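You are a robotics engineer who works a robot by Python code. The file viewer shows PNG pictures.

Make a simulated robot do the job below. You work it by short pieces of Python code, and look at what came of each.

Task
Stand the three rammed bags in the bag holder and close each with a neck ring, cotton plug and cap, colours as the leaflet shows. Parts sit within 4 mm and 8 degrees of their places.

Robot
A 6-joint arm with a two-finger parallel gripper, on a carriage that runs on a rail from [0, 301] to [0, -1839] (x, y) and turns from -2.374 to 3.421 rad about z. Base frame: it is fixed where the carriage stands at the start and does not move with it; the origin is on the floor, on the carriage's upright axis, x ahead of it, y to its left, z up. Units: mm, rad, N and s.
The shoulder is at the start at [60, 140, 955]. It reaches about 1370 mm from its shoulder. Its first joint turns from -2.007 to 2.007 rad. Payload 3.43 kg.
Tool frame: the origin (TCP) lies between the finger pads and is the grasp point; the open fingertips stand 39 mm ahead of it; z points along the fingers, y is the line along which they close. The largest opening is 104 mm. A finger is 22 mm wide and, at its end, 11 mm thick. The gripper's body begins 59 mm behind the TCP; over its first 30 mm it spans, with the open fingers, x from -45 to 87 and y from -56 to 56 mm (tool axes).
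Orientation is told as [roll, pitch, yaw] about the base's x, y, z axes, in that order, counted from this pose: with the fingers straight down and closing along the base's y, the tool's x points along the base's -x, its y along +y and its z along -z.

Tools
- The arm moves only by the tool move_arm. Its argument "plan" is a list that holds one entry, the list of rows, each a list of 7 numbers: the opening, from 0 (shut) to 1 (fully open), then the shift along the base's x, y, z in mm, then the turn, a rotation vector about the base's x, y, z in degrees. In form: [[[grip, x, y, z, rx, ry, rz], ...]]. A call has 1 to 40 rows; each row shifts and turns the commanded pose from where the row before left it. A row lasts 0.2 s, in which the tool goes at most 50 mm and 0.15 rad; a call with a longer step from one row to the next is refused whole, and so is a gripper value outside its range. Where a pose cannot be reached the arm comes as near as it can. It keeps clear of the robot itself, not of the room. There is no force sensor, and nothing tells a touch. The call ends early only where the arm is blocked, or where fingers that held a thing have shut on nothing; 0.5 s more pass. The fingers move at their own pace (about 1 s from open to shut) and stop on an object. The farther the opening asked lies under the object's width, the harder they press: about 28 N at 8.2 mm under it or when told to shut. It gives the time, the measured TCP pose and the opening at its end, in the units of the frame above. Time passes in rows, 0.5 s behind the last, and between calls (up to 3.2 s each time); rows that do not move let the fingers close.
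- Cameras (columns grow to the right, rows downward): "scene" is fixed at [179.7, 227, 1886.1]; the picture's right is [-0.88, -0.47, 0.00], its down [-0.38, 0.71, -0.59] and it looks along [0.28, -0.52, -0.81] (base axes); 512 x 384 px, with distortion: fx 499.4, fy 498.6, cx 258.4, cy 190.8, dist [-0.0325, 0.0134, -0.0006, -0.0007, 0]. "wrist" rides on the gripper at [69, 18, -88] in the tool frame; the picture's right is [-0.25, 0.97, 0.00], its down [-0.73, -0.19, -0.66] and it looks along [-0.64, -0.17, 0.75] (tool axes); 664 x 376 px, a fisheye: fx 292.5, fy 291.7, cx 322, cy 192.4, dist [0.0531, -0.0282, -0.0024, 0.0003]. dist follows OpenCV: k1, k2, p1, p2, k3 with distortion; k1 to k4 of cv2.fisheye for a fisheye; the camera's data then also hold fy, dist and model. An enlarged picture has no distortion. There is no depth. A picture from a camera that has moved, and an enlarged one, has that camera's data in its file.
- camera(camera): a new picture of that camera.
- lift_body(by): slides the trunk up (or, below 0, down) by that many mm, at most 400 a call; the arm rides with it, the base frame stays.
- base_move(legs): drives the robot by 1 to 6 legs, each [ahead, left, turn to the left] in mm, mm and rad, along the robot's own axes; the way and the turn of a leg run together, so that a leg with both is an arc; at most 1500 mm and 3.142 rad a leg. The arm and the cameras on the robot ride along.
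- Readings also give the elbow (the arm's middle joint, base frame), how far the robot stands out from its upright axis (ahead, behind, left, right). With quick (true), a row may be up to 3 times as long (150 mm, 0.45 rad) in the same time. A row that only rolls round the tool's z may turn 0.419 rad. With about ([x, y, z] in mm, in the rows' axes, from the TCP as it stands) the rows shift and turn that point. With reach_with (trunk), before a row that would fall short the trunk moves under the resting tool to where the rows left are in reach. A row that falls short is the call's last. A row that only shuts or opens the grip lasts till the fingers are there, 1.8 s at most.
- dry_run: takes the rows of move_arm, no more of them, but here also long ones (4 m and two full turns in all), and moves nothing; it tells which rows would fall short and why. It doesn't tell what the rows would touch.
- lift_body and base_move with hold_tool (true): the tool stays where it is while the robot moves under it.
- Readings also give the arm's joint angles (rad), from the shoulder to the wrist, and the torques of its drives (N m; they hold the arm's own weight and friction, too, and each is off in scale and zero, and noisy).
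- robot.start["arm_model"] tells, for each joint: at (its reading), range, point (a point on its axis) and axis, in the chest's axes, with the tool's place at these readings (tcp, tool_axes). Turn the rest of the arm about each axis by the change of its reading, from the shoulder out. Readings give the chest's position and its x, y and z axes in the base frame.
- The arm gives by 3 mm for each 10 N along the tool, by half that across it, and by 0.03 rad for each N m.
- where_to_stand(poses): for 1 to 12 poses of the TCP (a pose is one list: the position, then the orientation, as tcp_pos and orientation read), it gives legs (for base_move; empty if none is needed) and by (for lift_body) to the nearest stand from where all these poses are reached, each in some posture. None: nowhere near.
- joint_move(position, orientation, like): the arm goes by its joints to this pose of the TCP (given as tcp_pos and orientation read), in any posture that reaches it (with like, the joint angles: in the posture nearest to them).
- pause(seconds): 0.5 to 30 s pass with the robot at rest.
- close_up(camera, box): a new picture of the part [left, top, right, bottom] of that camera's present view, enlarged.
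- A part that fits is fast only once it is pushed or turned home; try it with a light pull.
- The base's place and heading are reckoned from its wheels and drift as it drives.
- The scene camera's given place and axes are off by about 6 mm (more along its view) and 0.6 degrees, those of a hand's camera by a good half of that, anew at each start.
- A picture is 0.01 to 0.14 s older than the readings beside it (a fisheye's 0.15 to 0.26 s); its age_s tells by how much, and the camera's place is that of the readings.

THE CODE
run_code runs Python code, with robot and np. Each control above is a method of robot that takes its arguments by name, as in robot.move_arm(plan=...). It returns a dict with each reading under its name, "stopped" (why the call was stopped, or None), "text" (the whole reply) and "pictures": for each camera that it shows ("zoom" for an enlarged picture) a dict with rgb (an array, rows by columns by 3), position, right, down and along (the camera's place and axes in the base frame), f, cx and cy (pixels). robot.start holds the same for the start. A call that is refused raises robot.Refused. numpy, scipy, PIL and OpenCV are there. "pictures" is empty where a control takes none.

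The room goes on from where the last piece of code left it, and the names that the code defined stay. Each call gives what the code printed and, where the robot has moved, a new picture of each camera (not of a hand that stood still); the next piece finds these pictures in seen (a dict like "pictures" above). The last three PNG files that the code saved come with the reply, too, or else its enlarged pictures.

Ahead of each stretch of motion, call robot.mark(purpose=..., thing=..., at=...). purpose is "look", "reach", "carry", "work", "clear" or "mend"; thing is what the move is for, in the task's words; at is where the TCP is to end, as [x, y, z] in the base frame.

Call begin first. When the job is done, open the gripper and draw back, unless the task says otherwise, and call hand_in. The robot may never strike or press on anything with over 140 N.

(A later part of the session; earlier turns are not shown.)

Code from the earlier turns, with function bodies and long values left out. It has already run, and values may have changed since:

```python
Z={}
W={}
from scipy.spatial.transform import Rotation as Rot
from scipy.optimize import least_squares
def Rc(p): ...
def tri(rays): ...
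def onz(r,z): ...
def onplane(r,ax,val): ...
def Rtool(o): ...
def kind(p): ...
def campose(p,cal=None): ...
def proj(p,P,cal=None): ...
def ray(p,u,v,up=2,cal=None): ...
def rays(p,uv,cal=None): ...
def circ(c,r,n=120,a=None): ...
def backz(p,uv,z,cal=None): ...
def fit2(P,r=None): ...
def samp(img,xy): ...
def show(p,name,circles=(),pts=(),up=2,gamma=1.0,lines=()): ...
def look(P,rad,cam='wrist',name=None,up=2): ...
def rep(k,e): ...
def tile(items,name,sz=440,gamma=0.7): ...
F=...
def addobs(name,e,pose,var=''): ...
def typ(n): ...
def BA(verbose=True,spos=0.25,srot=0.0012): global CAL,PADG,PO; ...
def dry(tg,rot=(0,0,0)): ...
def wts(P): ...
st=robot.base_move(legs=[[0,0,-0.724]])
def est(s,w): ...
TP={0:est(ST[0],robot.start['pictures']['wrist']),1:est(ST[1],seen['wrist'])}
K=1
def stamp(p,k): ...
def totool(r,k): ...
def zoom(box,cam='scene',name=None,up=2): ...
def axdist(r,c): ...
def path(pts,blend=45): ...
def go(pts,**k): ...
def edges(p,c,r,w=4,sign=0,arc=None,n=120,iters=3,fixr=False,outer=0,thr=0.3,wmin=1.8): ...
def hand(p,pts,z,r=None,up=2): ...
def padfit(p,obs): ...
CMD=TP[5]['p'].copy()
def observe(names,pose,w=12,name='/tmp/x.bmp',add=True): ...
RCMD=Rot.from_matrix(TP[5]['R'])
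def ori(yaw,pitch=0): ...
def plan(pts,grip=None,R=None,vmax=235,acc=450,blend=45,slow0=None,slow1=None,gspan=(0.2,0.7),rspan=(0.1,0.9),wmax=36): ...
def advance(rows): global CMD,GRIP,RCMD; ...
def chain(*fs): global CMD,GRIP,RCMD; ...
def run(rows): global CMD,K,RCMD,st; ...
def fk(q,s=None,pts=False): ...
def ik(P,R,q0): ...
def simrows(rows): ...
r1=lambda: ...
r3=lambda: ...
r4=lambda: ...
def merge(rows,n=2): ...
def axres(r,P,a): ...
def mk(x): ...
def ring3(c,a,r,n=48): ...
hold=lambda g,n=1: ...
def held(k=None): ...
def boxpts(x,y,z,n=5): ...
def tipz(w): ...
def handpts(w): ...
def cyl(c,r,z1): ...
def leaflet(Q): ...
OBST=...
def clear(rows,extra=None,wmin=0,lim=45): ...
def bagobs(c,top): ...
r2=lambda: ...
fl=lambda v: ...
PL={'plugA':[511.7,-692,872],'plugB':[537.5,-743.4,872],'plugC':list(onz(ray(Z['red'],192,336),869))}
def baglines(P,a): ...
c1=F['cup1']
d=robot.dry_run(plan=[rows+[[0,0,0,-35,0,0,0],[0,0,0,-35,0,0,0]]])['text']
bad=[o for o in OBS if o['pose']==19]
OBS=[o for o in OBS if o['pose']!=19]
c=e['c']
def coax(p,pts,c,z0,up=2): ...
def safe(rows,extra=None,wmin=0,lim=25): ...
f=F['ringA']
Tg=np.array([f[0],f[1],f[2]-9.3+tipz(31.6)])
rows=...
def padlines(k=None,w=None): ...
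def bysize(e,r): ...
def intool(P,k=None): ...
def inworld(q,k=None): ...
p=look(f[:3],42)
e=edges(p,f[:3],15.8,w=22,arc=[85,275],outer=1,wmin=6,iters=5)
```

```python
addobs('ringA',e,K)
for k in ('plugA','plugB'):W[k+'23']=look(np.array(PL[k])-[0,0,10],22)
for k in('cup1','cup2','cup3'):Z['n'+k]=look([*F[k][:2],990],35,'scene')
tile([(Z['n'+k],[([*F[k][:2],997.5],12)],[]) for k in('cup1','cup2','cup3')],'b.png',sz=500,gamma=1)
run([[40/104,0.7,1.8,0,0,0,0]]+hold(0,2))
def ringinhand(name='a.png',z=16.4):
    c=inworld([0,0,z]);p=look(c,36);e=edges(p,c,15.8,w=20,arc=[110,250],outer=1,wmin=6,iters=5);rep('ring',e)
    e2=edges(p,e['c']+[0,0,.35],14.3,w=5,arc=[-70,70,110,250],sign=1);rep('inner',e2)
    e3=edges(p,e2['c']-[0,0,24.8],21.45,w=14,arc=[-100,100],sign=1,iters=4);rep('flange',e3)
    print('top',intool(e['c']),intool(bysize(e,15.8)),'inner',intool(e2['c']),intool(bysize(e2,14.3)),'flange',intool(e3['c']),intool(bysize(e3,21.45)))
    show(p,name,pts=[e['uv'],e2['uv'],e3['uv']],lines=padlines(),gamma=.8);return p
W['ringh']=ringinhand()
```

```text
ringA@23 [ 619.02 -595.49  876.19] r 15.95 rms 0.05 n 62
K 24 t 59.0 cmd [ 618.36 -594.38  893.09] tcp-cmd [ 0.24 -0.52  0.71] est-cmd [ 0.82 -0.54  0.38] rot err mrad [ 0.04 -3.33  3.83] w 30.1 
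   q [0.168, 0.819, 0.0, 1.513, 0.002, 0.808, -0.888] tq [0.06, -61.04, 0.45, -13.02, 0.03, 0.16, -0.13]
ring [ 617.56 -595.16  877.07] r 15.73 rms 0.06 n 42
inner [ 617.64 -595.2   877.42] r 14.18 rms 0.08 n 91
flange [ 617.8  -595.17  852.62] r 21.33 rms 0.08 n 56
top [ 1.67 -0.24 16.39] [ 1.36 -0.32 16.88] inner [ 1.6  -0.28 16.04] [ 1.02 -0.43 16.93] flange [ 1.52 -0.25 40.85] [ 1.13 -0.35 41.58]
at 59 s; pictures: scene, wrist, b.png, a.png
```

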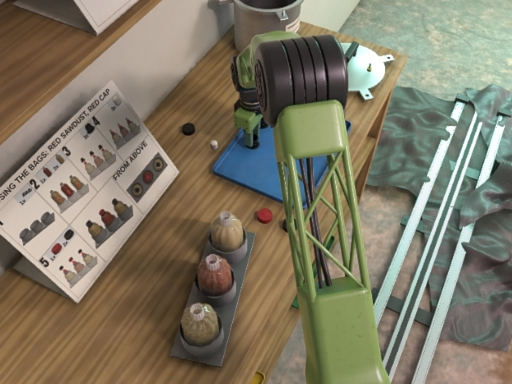

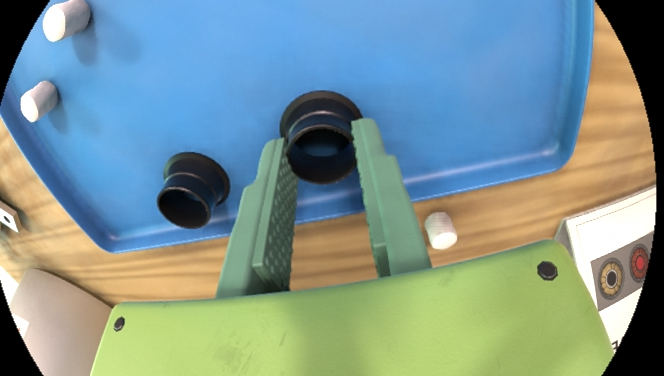

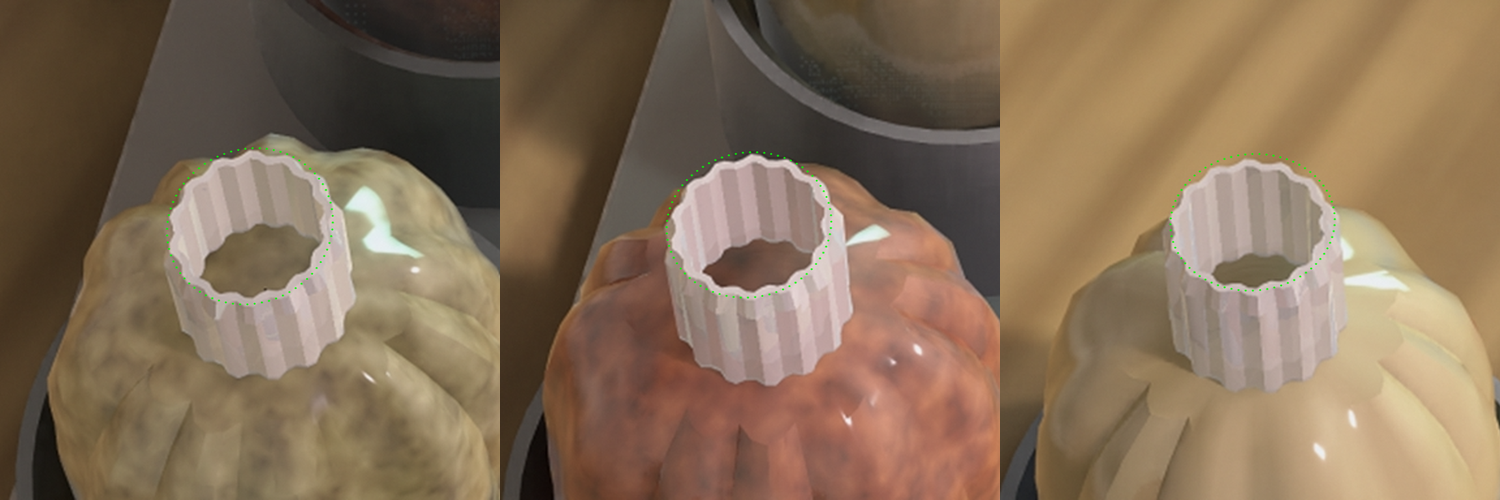

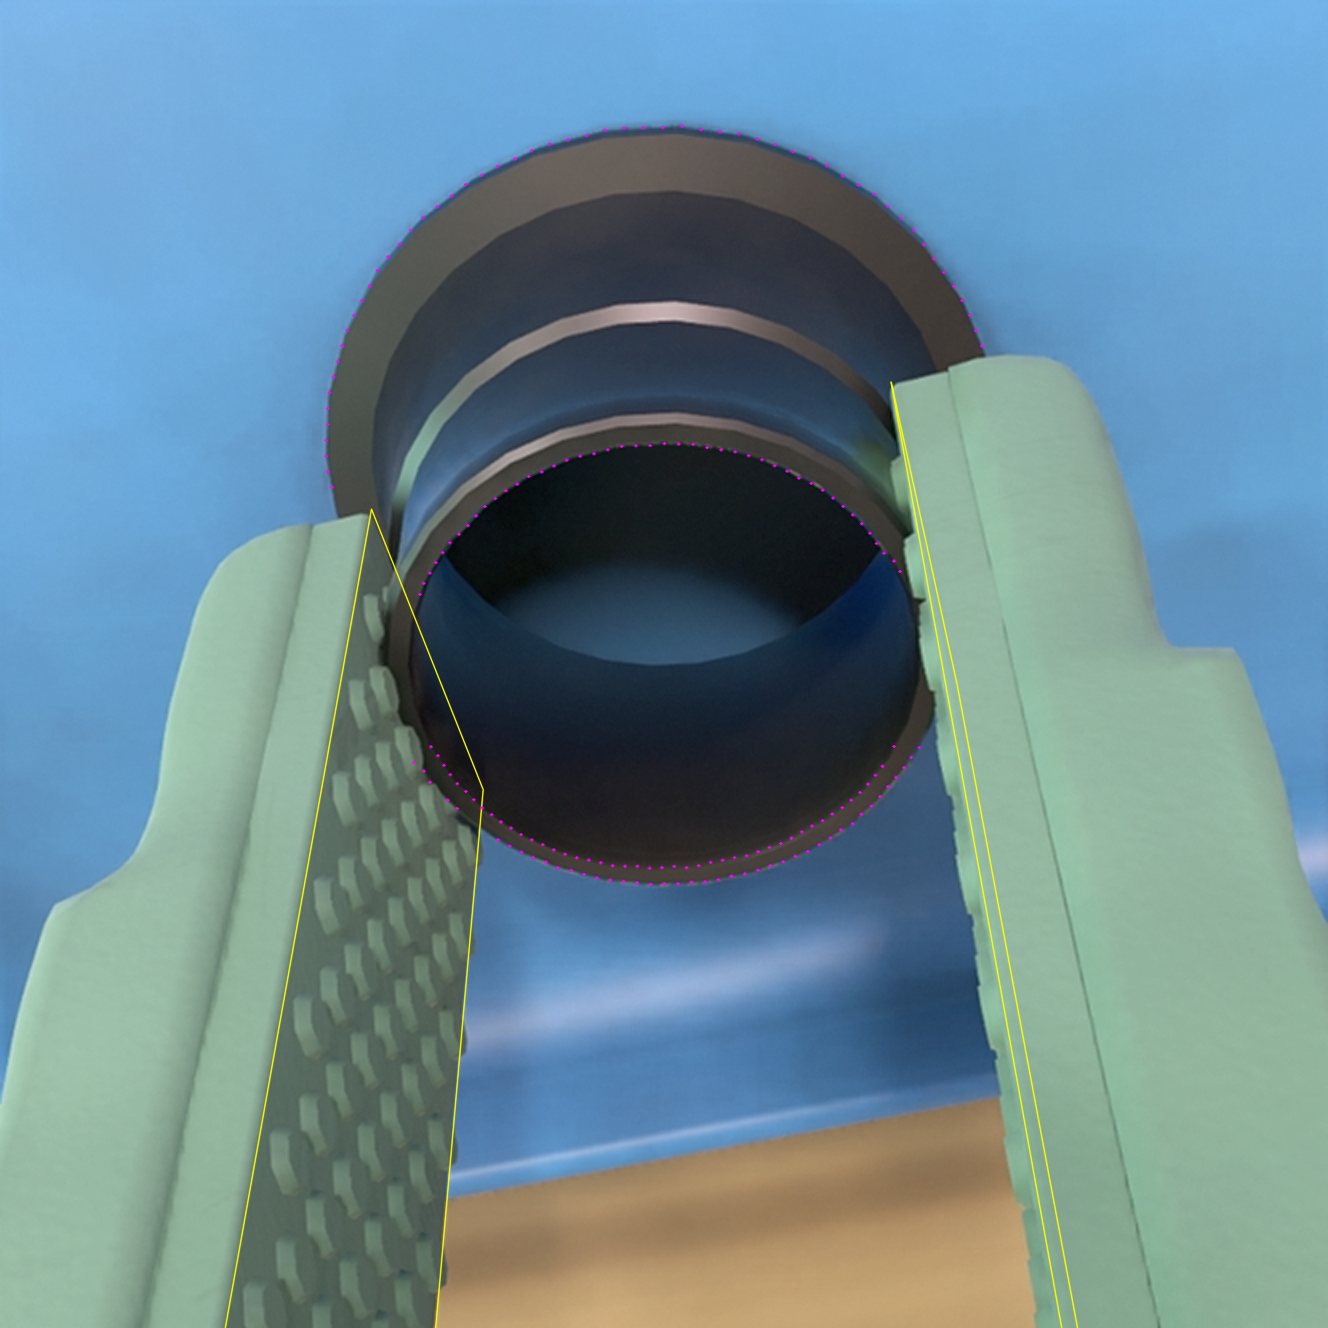

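```python
NK={k:np.array([*F['cup%d'%k][:2],996.5]) for k in(1,2,3)}
def neckobs(k):
    c=NK[k];return [ring3(c+[0,0,h],np.array([0,0,1.]),r) for h,r in[(0,12),(-23.5,13.1)]]
def partpts(off,z0,z1,r): return np.vstack([ring3(np.array([*off,z]),np.array([0,0,1.]),rr,24) for z in(z0,z1) for rr in(r,r/2)])
def carry(k,off,zb,gap,top,r,thing,zend,pre=45):
    d=RCMD.apply([*off,0]);T=np.array([NK[k][0]-d[0],NK[k][1]-d[1],top+gap+zb]);h=T[2]+18
    u=(T-CMD)[:2];L=np.linalg.norm(u);u/=L;s3=(NK[3][:2]-CMD[:2])@u
    pts=[CMD+[0,0,pre+25],[*(CMD[:2]+u*max(s3-85,10)),h],[T[0],T[1],h],T]
    rows=plan(pts,blend=[pre,70,30],acc=350,vmax=215,slow0=(6,50))+hold(0)
    safe(rows,partpts(off,zb-15,zb,r),st['gripper_width'])
    robot.mark(purpose='carry',thing=thing,at=fl([T[0],T[1],zend]));return rows
del OBST['ringA']
rows=carry(1,[1.2,-.3],41.6,12,996.5,21.5,'first neck ring',1014.5)
run(rows)
W['ringh']=ringinhand('/tmp/x.bmp')
p=look(NK[1]+[0,0,-10],55);show(p,'a.png',lines=neckobs(1),circles=[(F['cup1'][:3],F['cup1'][3])])
Z['x']=look(NK[1]+[0,0,10],50,'scene',name='b.png')
```

```text
20 rows; clearances {('finger', 'table'): (20.3, 0), ('held', 'table'): (4.6, 0), ('held', 'bag1'): (9.5, 19)}
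K 25 t 63.3 cmd [ 453.14  -58.78 1050.1 ] tcp-cmd [-0.64 -1.12  0.7 ] est-cmd [ 0.9  -1.63  0.11] rot err mrad [1.1  0.79 2.66] w 30.1 
   q [-0.339, 0.157, 0.0, 2.421, 0.002, 0.564, -0.38] tq [-0.66, -24.08, 1.1, -10.24, -0.05, 0.15, -0.09]
ring [ 452.53  -60.61 1033.81] r 15.64 rms 0.04 n 42
inner [ 452.4   -60.69 1034.16] r 14.24 rms 0.07 n 51
flange [ 452.68  -60.65 1009.36] r 21.39 rms 0.06 n 55
top [ 1.5  -0.22 16.4 ] [ 0.77 -0.4  17.51] inner [ 1.63 -0.29 16.05] [ 1.33 -0.37 16.51] flange [ 1.33 -0.28 40.85] [ 1.13 -0.33 41.23]
at 63 s; pictures: scene, wrist, a.png, b.png
```

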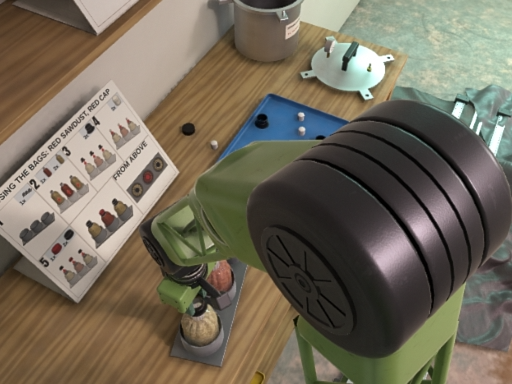

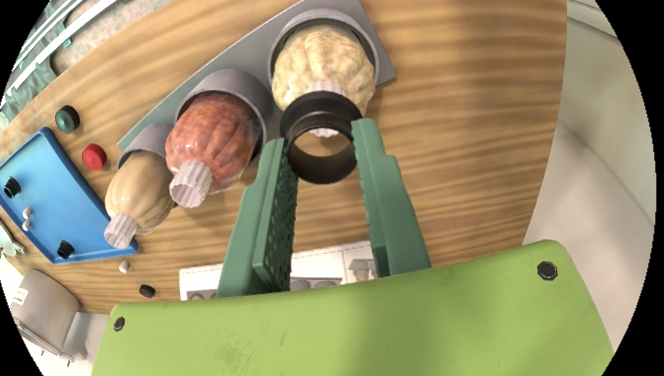

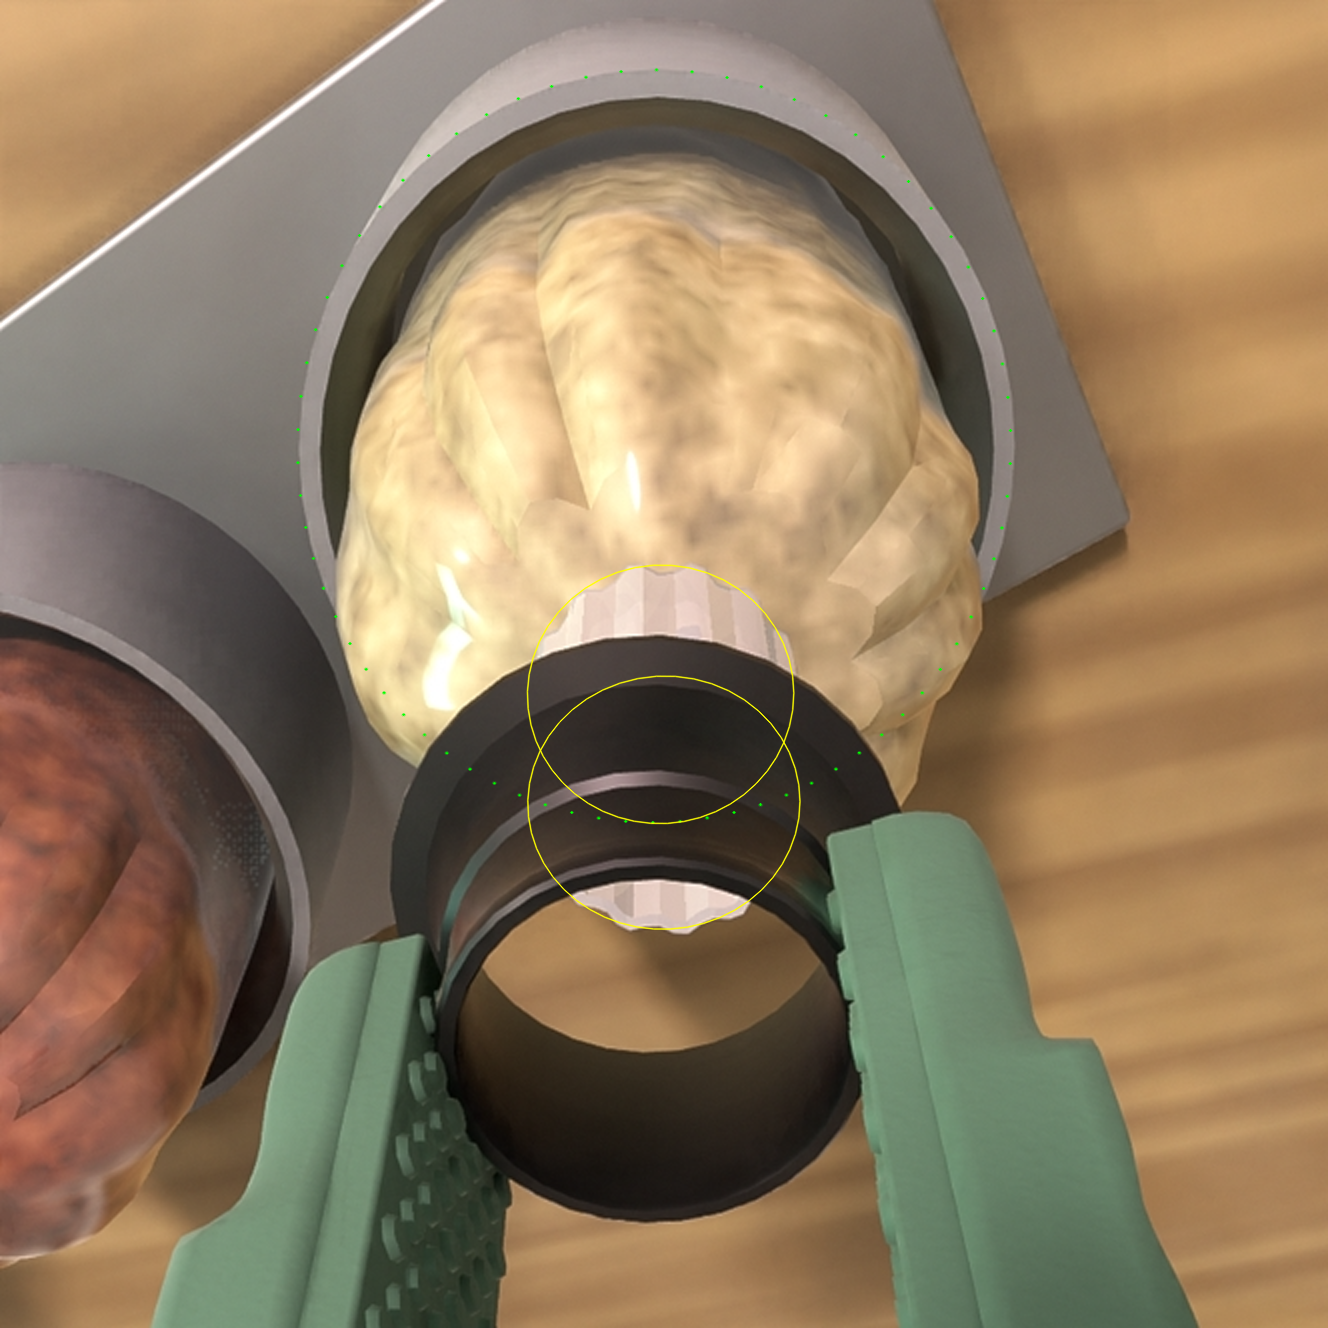

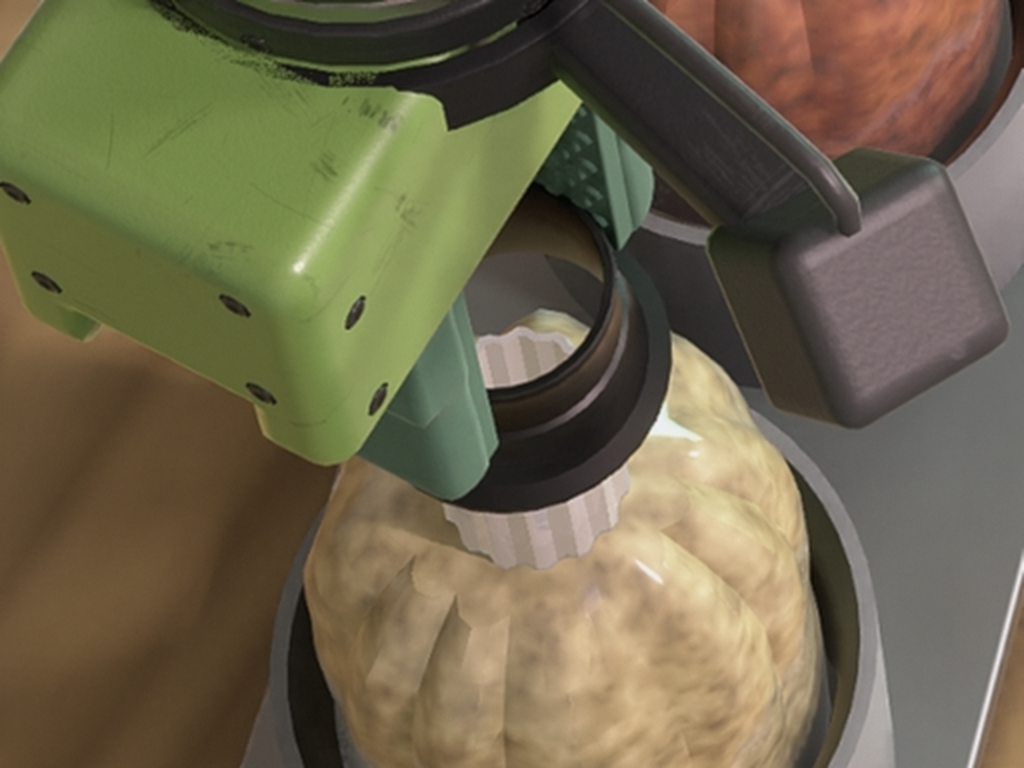

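```python
for k in range(2,K+1):
    if k==5:continue
    T=TP[k];p,R=fk(T['s']['joint angles']);print(k,T['cmd'],'fk-cmd',p-T['cmd'],'est-fk',T['p']-p,'rot',(Rot.from_matrix(T['R']@R.T)).as_rotvec()*1e3)
```

```text
2 [ 641. -366. 1025.] fk-cmd [1.07 0.33 0.94] est-fk [-0.78 -0.29 -0.55] rot [ 1.73  1.2  -0.16]
3 [ 641.1 -366.4  951. ] fk-cmd [ 0.89  0.8  -0.04] est-fk [-1.3  -1.08 -0.67] rot [0.16 0.43 0.65]
4 [ 641.1 -366.4  951. ] fk-cmd [0.21 1.67 0.83] est-fk [-0.81 -1.99 -1.07] rot [-0.48 -0.16  0.16]
6 [ 712.94 -248.65  953.38] fk-cmd [-0.58  0.78  1.97] est-fk [ 0.25 -0.34 -1.22] rot [ 0.27 -0.28  1.75]
7 [ 686.36 -259.04  900.41] fk-cmd [ 1.32  0.38 -0.19] est-fk [-0.98 -1.1  -0.19] rot [-1.55  0.44 -0.05]
8 [ 681.7  -260.85  915.41] fk-cmd [0.44 0.56 0.16] est-fk [-0.41 -0.81 -0.72] rot [-0.67 -0.36 -2.42]
9 [ 502.21 -284.28 1005.4 ] fk-cmd [0.95 2.04 1.06] est-fk [-0.77 -0.98  0.39] rot [-1.68 -0.2  -0.39]
10 [ 501.21 -284.58  935.4 ] fk-cmd [-0.12  1.89  4.57] est-fk [-0.52  0.37  1.27] rot [-1.64 -1.65 -1.15]
11 [ 501.21 -284.58  939.4 ] fk-cmd [0.72 1.81 1.16] est-fk [ 0.16 -0.94 -0.34] rot [-0.28  1.17 -0.46]
12 [ 599.5 -488.  1028. ] fk-cmd [1.28 1.2  1.23] est-fk [-0.43 -1.27 -1.46] rot [1.98 2.61 1.54]
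13 [ 600.8 -490.   944. ] fk-cmd [1.38 1.3  1.69] est-fk [ 0.06 -1.1  -0.01] rot [-0.59 -0.09 -0.5 ]
14 [ 600.8 -490.   958. ] fk-cmd [-0.32  1.15  1.47] est-fk [ 0.19 -1.31 -0.88] rot [0.35 0.6  0.58]
15 [ 480.96 -165.22 1015.  ] fk-cmd [1.21 0.33 1.67] est-fk [-1.25 -0.67  0.21] rot [ 2.46  2.13 -2.15]
16 [ 480.26 -165.52  950.5 ] fk-cmd [1.95 1.88 1.37] est-fk [-0.89 -1.46 -0.77] rot [ 0.54  1.74 -0.63]
17 [ 480.26 -165.52  950.5 ] fk-cmd [ 1.78  1.98 -0.07] est-fk [-1.19 -1.55 -0.99] rot [-0.19  1.82 -0.33]
18 [ 511.01 -839.64 1025.  ] fk-cmd [ 0.34  0.81 -1.16] est-fk [-1.59 -1.74 -0.72] rot [-0.69  0.79 -1.49]
19 [ 511.9 -838.6  941.7] fk-cmd [0.79 0.88 0.38] est-fk [-0.54 -0.92 -0.19] rot [ 1.1  -0.31  0.02]
20 [ 451.94  -59.08 1015.  ] fk-cmd [0.56 0.8  1.7 ] est-fk [-0.02 -1.25  0.08] rot [-0.3   0.32  0.35]
21 [451.84 -58.38 950.3 ] fk-cmd [1.44 0.79 1.69] est-fk [-1.31 -1.45  0.36] rot [-0.22  1.67 -1.27]
22 [451.84 -58.38 950.3 ] fk-cmd [0.66 1.17 0.47] est-fk [-0.28 -1.75 -0.23] rot [-0.24 -0.08 -1.95]
23 [ 617.66 -596.18  893.09] fk-cmd [ 0.19 -0.23  1.21] est-fk [-0.2  -0.82 -0.77] rot [ 1.35  0.44 -1.15]
24 [ 618.36 -594.38  893.09] fk-cmd [0.98 0.41 1.38] est-fk [-0.17 -0.95 -1.  ] rot [ 0.45 -1.17 -1.15]
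25 [ 453.14  -58.78 1050.1 ] fk-cmd [ 1.27 -0.22  0.95] est-fk [-0.36 -1.41 -0.84] rot [ 0.02  0.88 -1.01]
at 63 s; pictures: none, as the robot has not moved
```

```python
_est=est
def est(s,w):
    T=_est(s,w);p,R=fk(s['joint angles']);T['p0']=T['p'];T['p']=0.45*T['p']+0.55*(p+[-0.6,-1.2,-0.5]);T['R']=Rot.from_matrix([T['R'],R]).mean().as_matrix();return T
def down(dxy,z,v=70,slow=(12,25),g=0,n=1):
    return plan([CMD+[dxy[0],dxy[1],-7],[CMD[0]+dxy[0],CMD[1]+dxy[1],z]],vmax=v,acc=200,slow1=slow,blend=4)+hold(g,n)
run(down([0,1.2],1011,v=45))
W['ringh']=ringinhand('/tmp/x.bmp')
p=look(NK[1]+[0,0,-10],36);show(p,'a.png',lines=neckobs(1)[:1],gamma=.8)
```

```text
K 26 t 64.9 cmd [ 453.14  -57.58 1011.  ] tcp-cmd [ 0.66 -0.62  3.4 ] est-cmd [ 0.92 -0.79  3.74] rot err mrad [-0.15  3.74  4.28] w 31.0 
   q [-0.344, 0.213, 0.0, 2.464, -0.003, 0.468, -0.37] tq [-1.77, -21.62, 0.85, -7.48, 0.26, -0.24, -0.03]
ring [452.16 -58.64 998.34] r 15.77 rms 0.05 n 40
inner [452.37 -58.8  998.69] r 14.09 rms 0.06 n 53
flange [452.39 -58.67 973.89] r 21.37 rms 0.06 n 57
top [ 1.84 -0.26 16.41] [ 1.69 -0.3  16.63] inner [ 1.63 -0.43 16.06] [ 0.59 -0.69 17.65] flange [ 1.52 -0.29 40.86] [ 1.25 -0.36 41.36]
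at 65 s; pictures: scene, wrist, a.png
```

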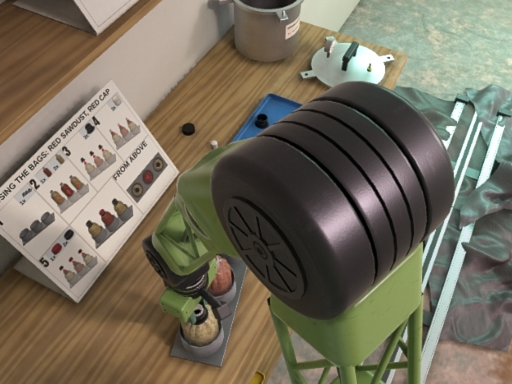

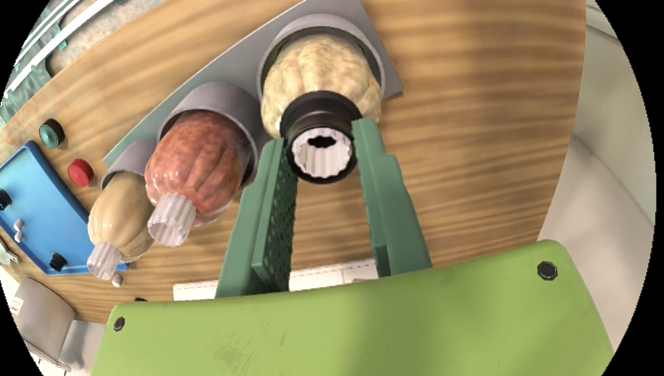

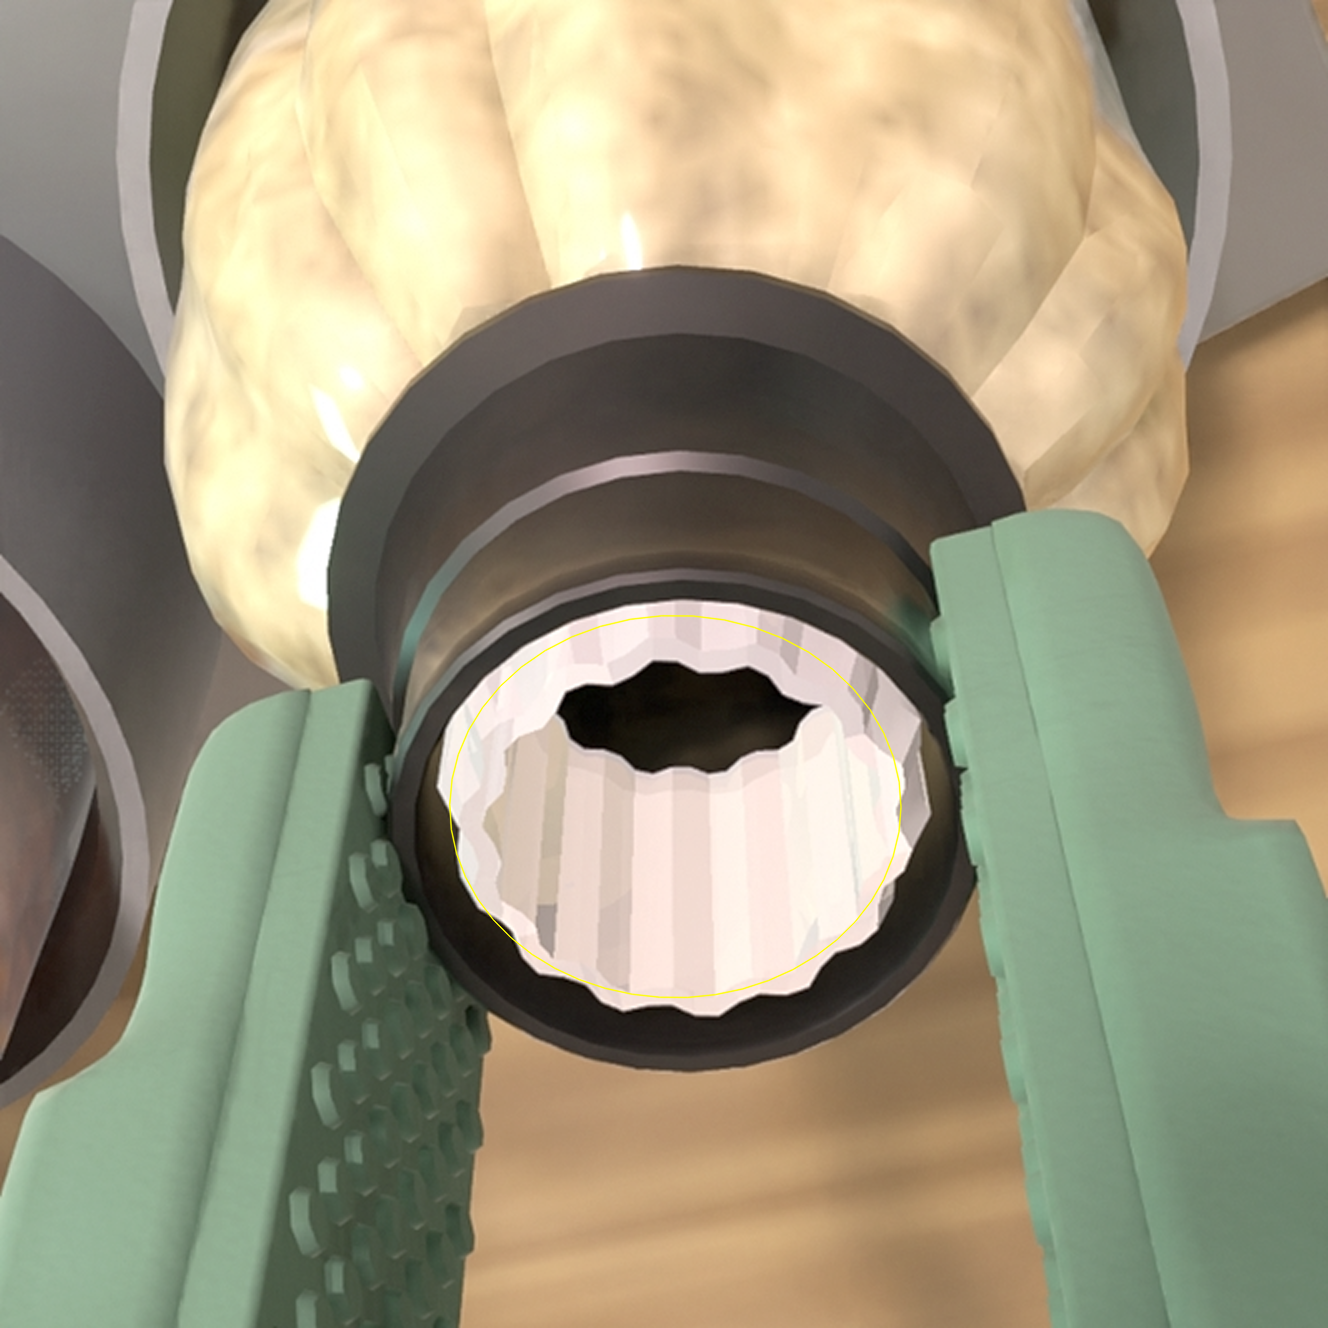

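```python
BOX=[268,78,378,196]
def snap(): return zoom(BOX,'wrist')
def dz(*d,g=0): return [[float(g),0.,0.,float(x),0.,0.,0.] for x in d]
s0=snap()
run(dz(-2,-2,0));s1=snap()
run(dz(3,3,2.5,1.5,0));s2=snap()
tile([(s,[],[]) for s in(s0,s1,s2)],'a.png',sz=560,gamma=1)
```

```text
K 27 t 65.6 cmd [ 453.14  -57.58 1007.  ] tcp-cmd [ 0.56 -0.52  7.1 ] est-cmd [ 1.23 -0.5   7.6 ] rot err mrad [-1.61  2.44  6.28] w 30.3 
   q [-0.346, 0.213, 0.0, 2.464, -0.005, 0.466, -0.37] tq [-1.35, -14.68, 0.65, -3.49, 0.49, -0.47, -0.08]
K 28 t 66.8 cmd [ 453.14  -57.58 1017.  ] tcp-cmd [ 0.26 -0.42  0.3 ] est-cmd [ 1.04 -0.49 -0.6 ] rot err mrad [ 0.96 -0.11  3.74] w 30.3 
   q [-0.344, 0.209, 0.0, 2.463, 0.002, 0.469, -0.375] tq [-0.17, -27.03, 1.02, -9.55, 0.07, 0.08, -0.16]
at 67 s; pictures: scene, wrist, a.png
```

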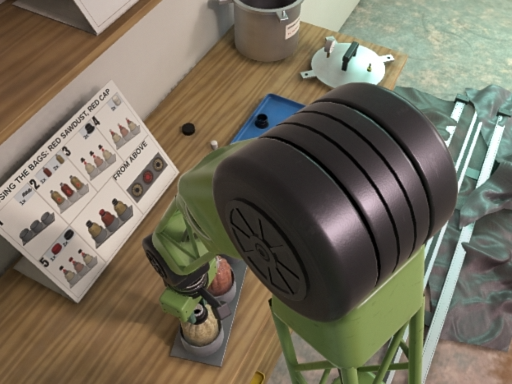

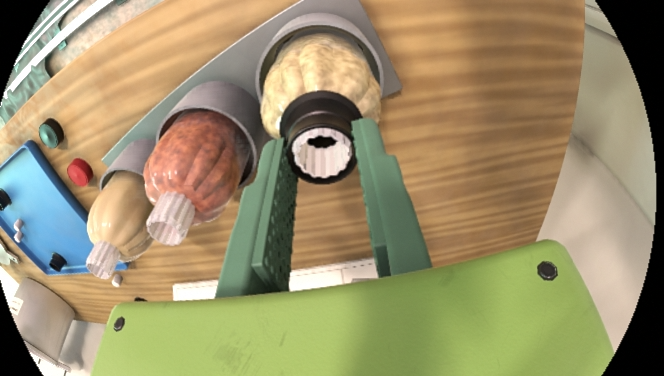

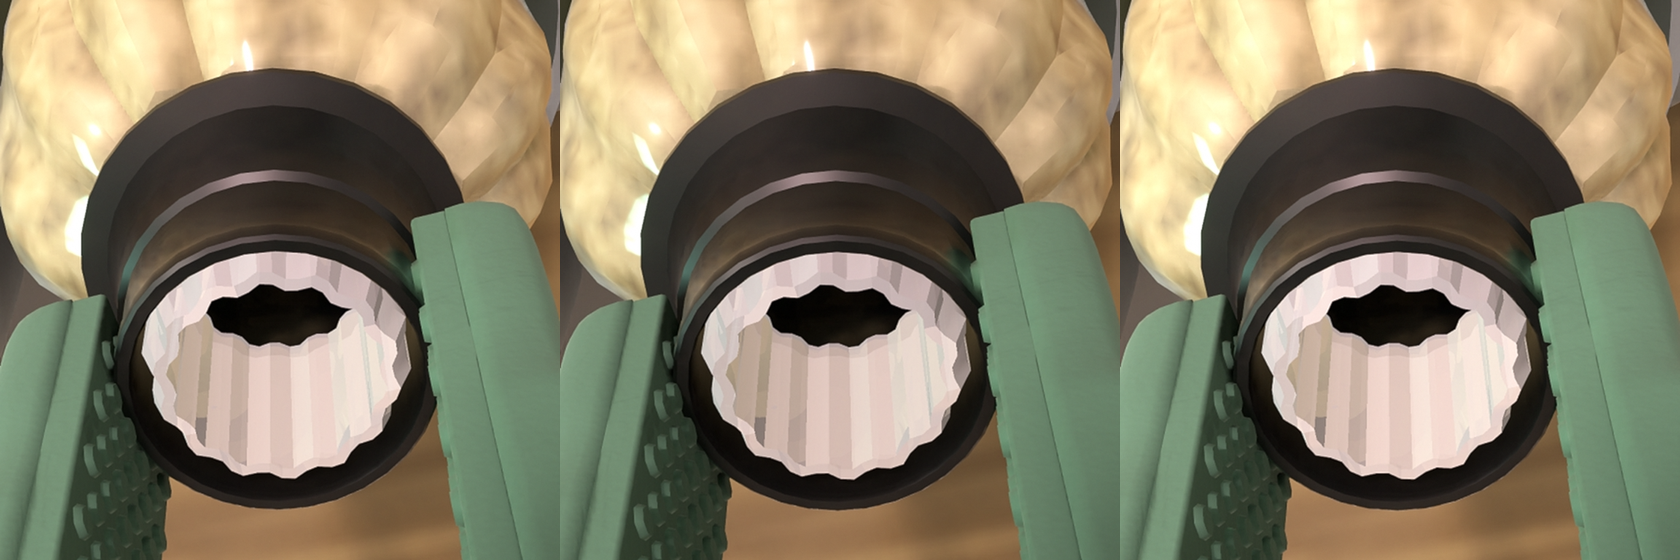

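```python
def reach(Tg,g,thing,R=None,h=1052,pre=55,**kw):
    u=(Tg-CMD)[:2];L=np.linalg.norm(u);u/=L;s3=max((NK[3][:2]-CMD[:2])@u,0)
    rows=plan([[CMD[0],CMD[1],h+6],[*(CMD[:2]+u*min(s3+75,L-20)),h],Tg+[0,0,pre],Tg],grip=g,R=R,blend=[26,80,40],gspan=(0.25,0.6),slow1=(12,45),**kw)+hold(g)
    safe(rows);robot.mark(purpose='reach',thing=thing,at=fl(Tg));return rows
def ringat(k):
    f=F[k];p=look(f[:3],42);e=edges(p,f[:3],15.8,w=22,arc=[85,275],outer=1,wmin=6,iters=5);addobs(k,e,K);q=intool(bysize(e,15.8));print('in tool',intool(e['c']),'by size',q)
    show(p,'a.png',pts=[e['uv']],lines=padlines(),gamma=.8,up=1);return q
robot.mark(purpose='clear',thing='first neck ring',at=fl([CMD[0],CMD[1],1052]))
run(dz(-3)+hold(48/104));assert st['gripper_width']>44
f=F['ringB'];Tg=np.array([f[0]+.3,f[1]+.6,f[2]-9.5+tipz(31.6)])
run(reach(Tg,48/104,'second neck ring'));q=ringat('ringB')
```

```text
K 29 t 67.8 cmd [ 453.14  -57.58 1014.  ] tcp-cmd [ 1.76 -0.22  0.2 ] est-cmd [ 1.05 -0.35 -0.02] rot err mrad [1.1  1.41 3.42] w 47.7 
   q [-0.344, 0.213, 0.0, 2.466, 0.002, 0.464, -0.375] tq [-0.65, -26.68, 0.83, -9.1, -0.04, 0.28, -0.1]
21 rows; clearances {('finger', 'bag1'): (8.5, 0), ('finger', 'bag3'): (22.2, 8), ('finger', 'ringB'): (6.9, 18), ('finger', 'table'): (14.9, 20)}
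K 30 t 72.3 cmd [ 629.94 -676.69  892.89] tcp-cmd [1.76 0.29 1.31] est-cmd [ 1.62 -0.18  0.88] rot err mrad [0.43 0.21 4.  ] w 47.7 
   q [0.211, 0.911, 0.0, 1.288, 0.0, 0.942, -0.929] tq [0.06, -68.84, 1.2, -13.97, -0.14, 0.12, -0.02]
ringB@30 [ 631.73 -676.47  876.19] r 15.98 rms 0.06 n 62
in tool [-0.18  0.39 17.58] by size [ 0.62  0.58 16.37]
at 72 s; pictures: scene, wrist, a.png
```

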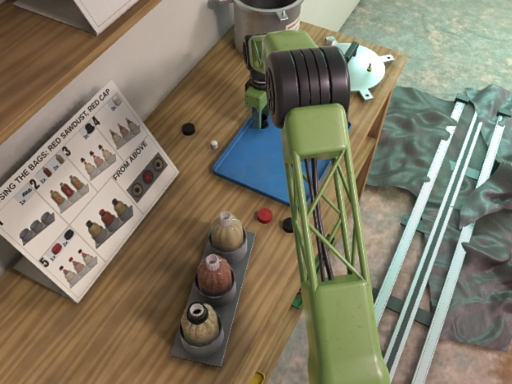

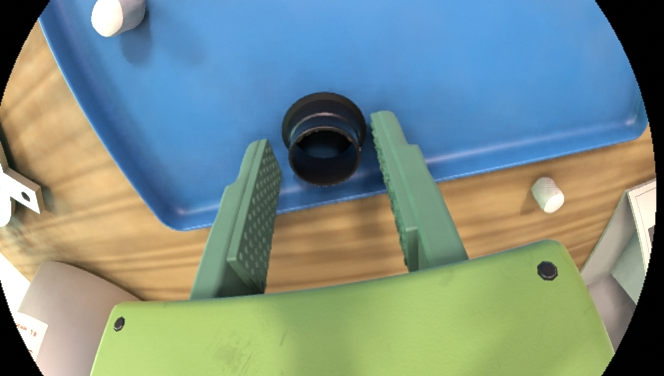

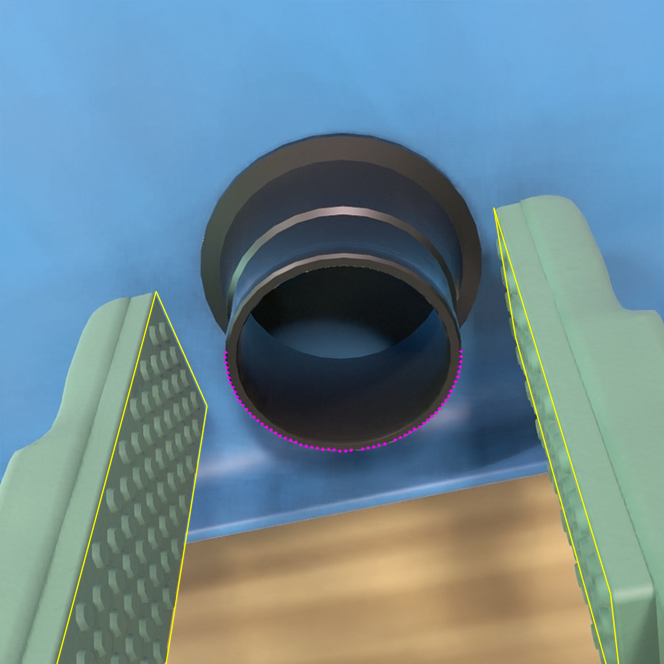

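```python
for k in ('plugB','plugC'):W[k+'30']=look(np.array(PL[k])-[0,0,10],22)
def ringoff():
    c=inworld([0,0,41.2]);p=look(c,36);e=edges(p,c,21.45,w=22,arc=[-95,95],sign=1,iters=6);rep('flange',e)
    e2=edges(p,e['c']+[0,0,24.5],15.8,w=12,arc=[110,250],outer=1,wmin=6,iters=4);rep('top',e2)
    q=intool(bysize(e,21.43));print('flange',q,'top',intool(e2['c']));return q
run(hold(0,2));q=ringoff();assert 29<st['gripper_width']<33 and abs(q[0])<4
del OBST['ringB'];OBST['ring1']=cyl(NK[1],21.5,998.5)
run(carry(2,q[:2],41.6,12,996.5,21.5,'second neck ring',1014.5))
def overneck(k):
    q=ringoff();c=F['cup%d'%k];p=look(NK[k]+[0,0,-10],55);e=edges(p,c[:3],c[3],w=10,sign=-1,arc=[-100,100],fixr=True,iters=4);rep('cup',e)
    print('ring',inworld(q),'neck model',NK[k],'cup shift',e['c']-c[:3])
    show(p,'a.png',lines=neckobs(k),pts=[e['uv']]);return p
p=overneck(2)
```

```text
K 31 t 73.3 cmd [ 629.94 -676.69  892.89] tcp-cmd [1.36 1.09 2.41] est-cmd [1.41 0.6  1.06] rot err mrad [3.01 0.54 3.72] w 31.9 
   q [0.211, 0.911, 0.0, 1.288, 0.002, 0.946, -0.93] tq [0.05, -66.27, 0.54, -14.34, 0.01, 0.17, -0.13]
flange [ 630.31 -676.53  852.75] r 21.30 rms 0.07 n 54
top [ 630.38 -676.36  877.25] r 15.68 rms 0.12 n 44
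flange [ 0.58 -0.67 42.01] top [ 0.96 -0.31 16.7 ]
20 rows; clearances {('finger', 'table'): (19.6, 0), ('held', 'table'): (4.3, 0), ('held', 'bag2'): (9.5, 18), ('finger', 'bag2'): (24.9, 19)}
K 32 t 77.5 cmd [ 481.57 -164.64 1050.1 ] tcp-cmd [ 2.03 -2.76 -2.1 ] est-cmd [ 2.59 -1.6  -1.92] rot err mrad [1.66 0.92 4.47] w 31.9 
   q [-0.168, 0.244, 0.0, 2.288, 0.002, 0.611, -0.552] tq [-0.13, -31.28, 1.08, -10.99, -0.05, 0.24, -0.08]
flange [ 483.16 -166.71 1006.98] r 21.32 rms 0.06 n 53
top [ 482.84 -166.6  1031.48] r 15.89 rms 0.08 n 41
flange [ 0.62 -0.63 41.86] top [ 1.31 -0.39 16.7 ]
cup [ 481.34 -165.    909.54] r 44.52 rms 0.06 n 45
ring [ 483.51 -166.8  1006.32] neck model [ 480.99 -165.31  996.5 ] cup shift [0.35 0.31 0.  ]
at 78 s; pictures: scene, wrist, a.png
```

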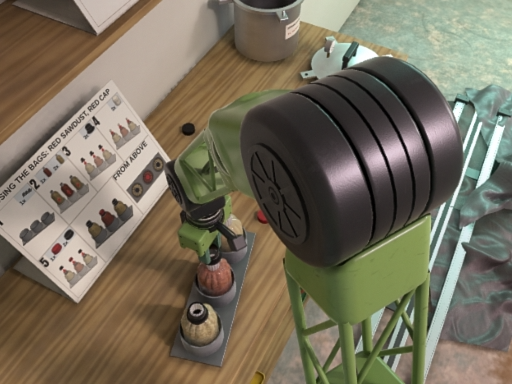

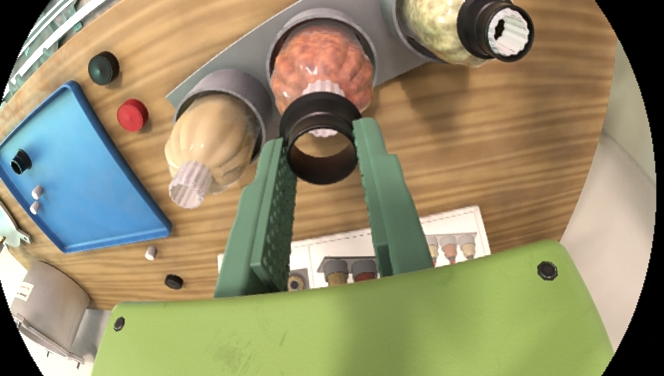

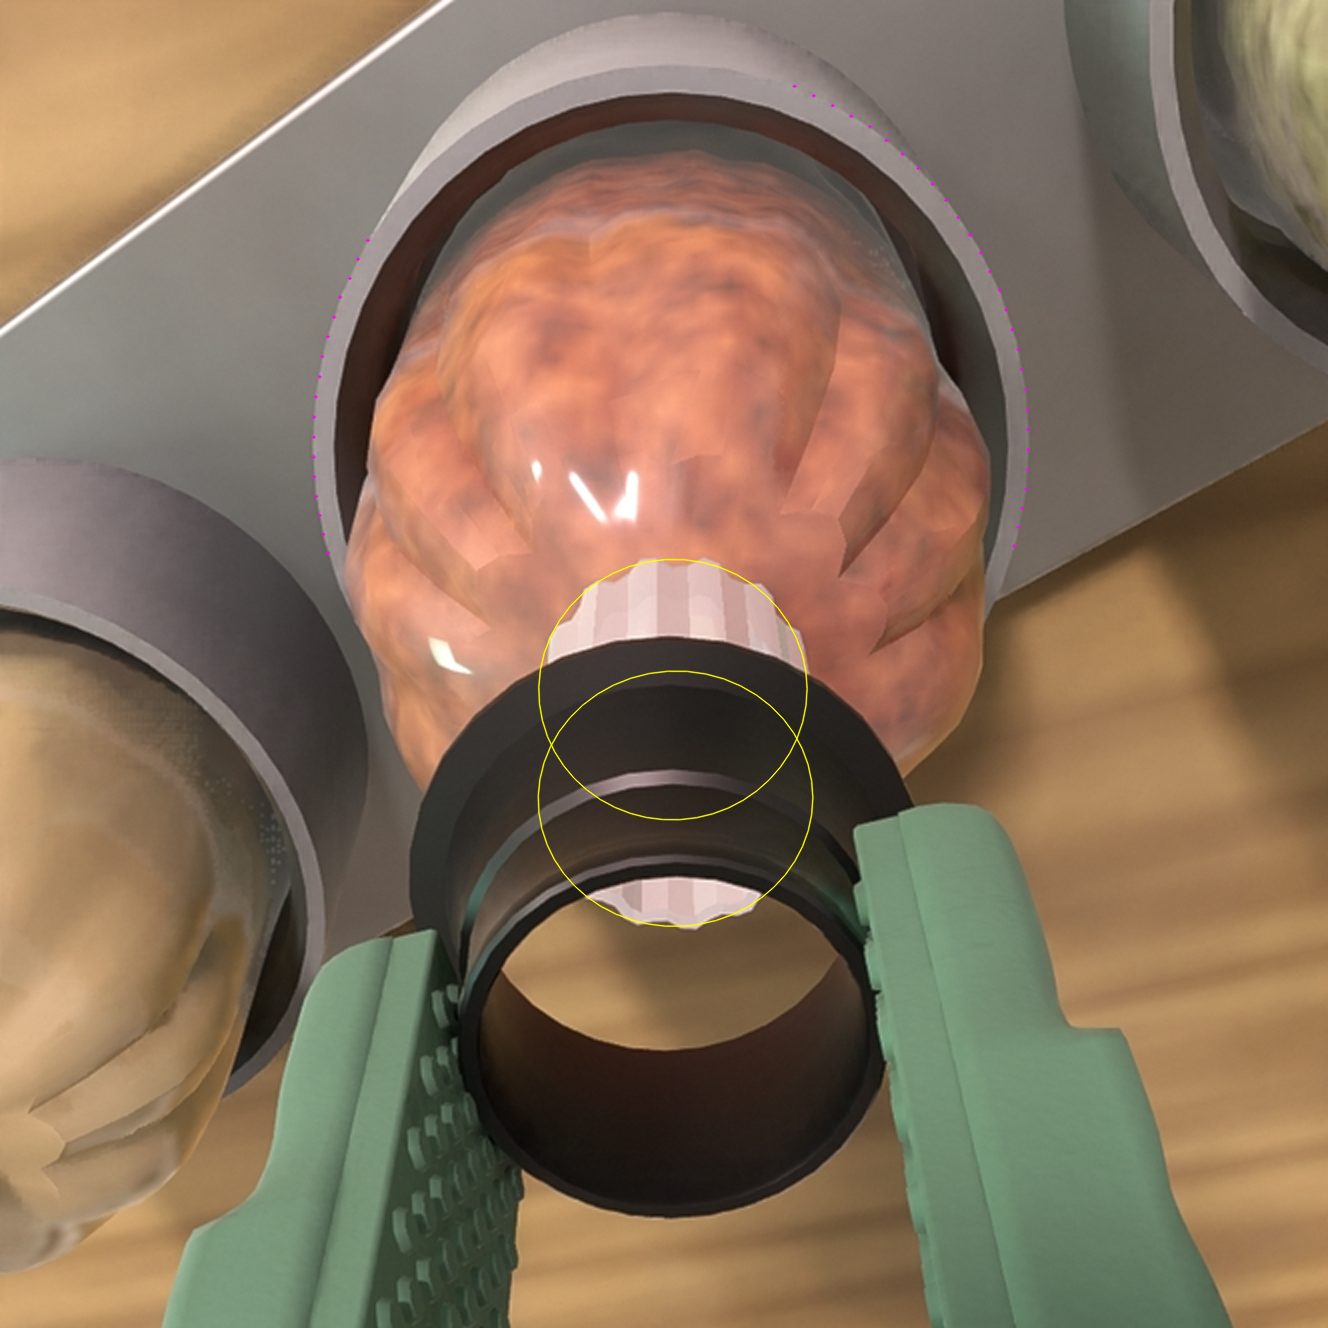

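```python
run(hold(0));p=overneck(2)
```

```text
K 33 t 77.8 cmd [ 481.57 -164.64 1050.1 ] tcp-cmd [ 2.03 -2.86 -1.8 ] est-cmd [ 2.53 -1.76 -1.8 ] rot err mrad [1.05 1.12 5.32] w 31.9 
   q [-0.168, 0.244, 0.0, 2.288, 0.0, 0.611, -0.552] tq [-0.13, -30.73, 0.93, -11.41, -0.04, 0.27, -0.05]
flange [ 483.1 -166.9 1007.1] r 21.34 rms 0.05 n 52
top [ 482.93 -166.78 1031.6 ] r 15.75 rms 0.05 n 40
flange [ 0.65 -0.61 41.78] top [ 1.15 -0.38 16.7 ]
cup [ 481.23 -165.07  909.54] r 44.52 rms 0.08 n 46
ring [ 483.41 -166.98 1006.52] neck model [ 480.99 -165.31  996.5 ] cup shift [0.24 0.24 0.  ]
at 78 s; pictures: scene, wrist, a.png
```

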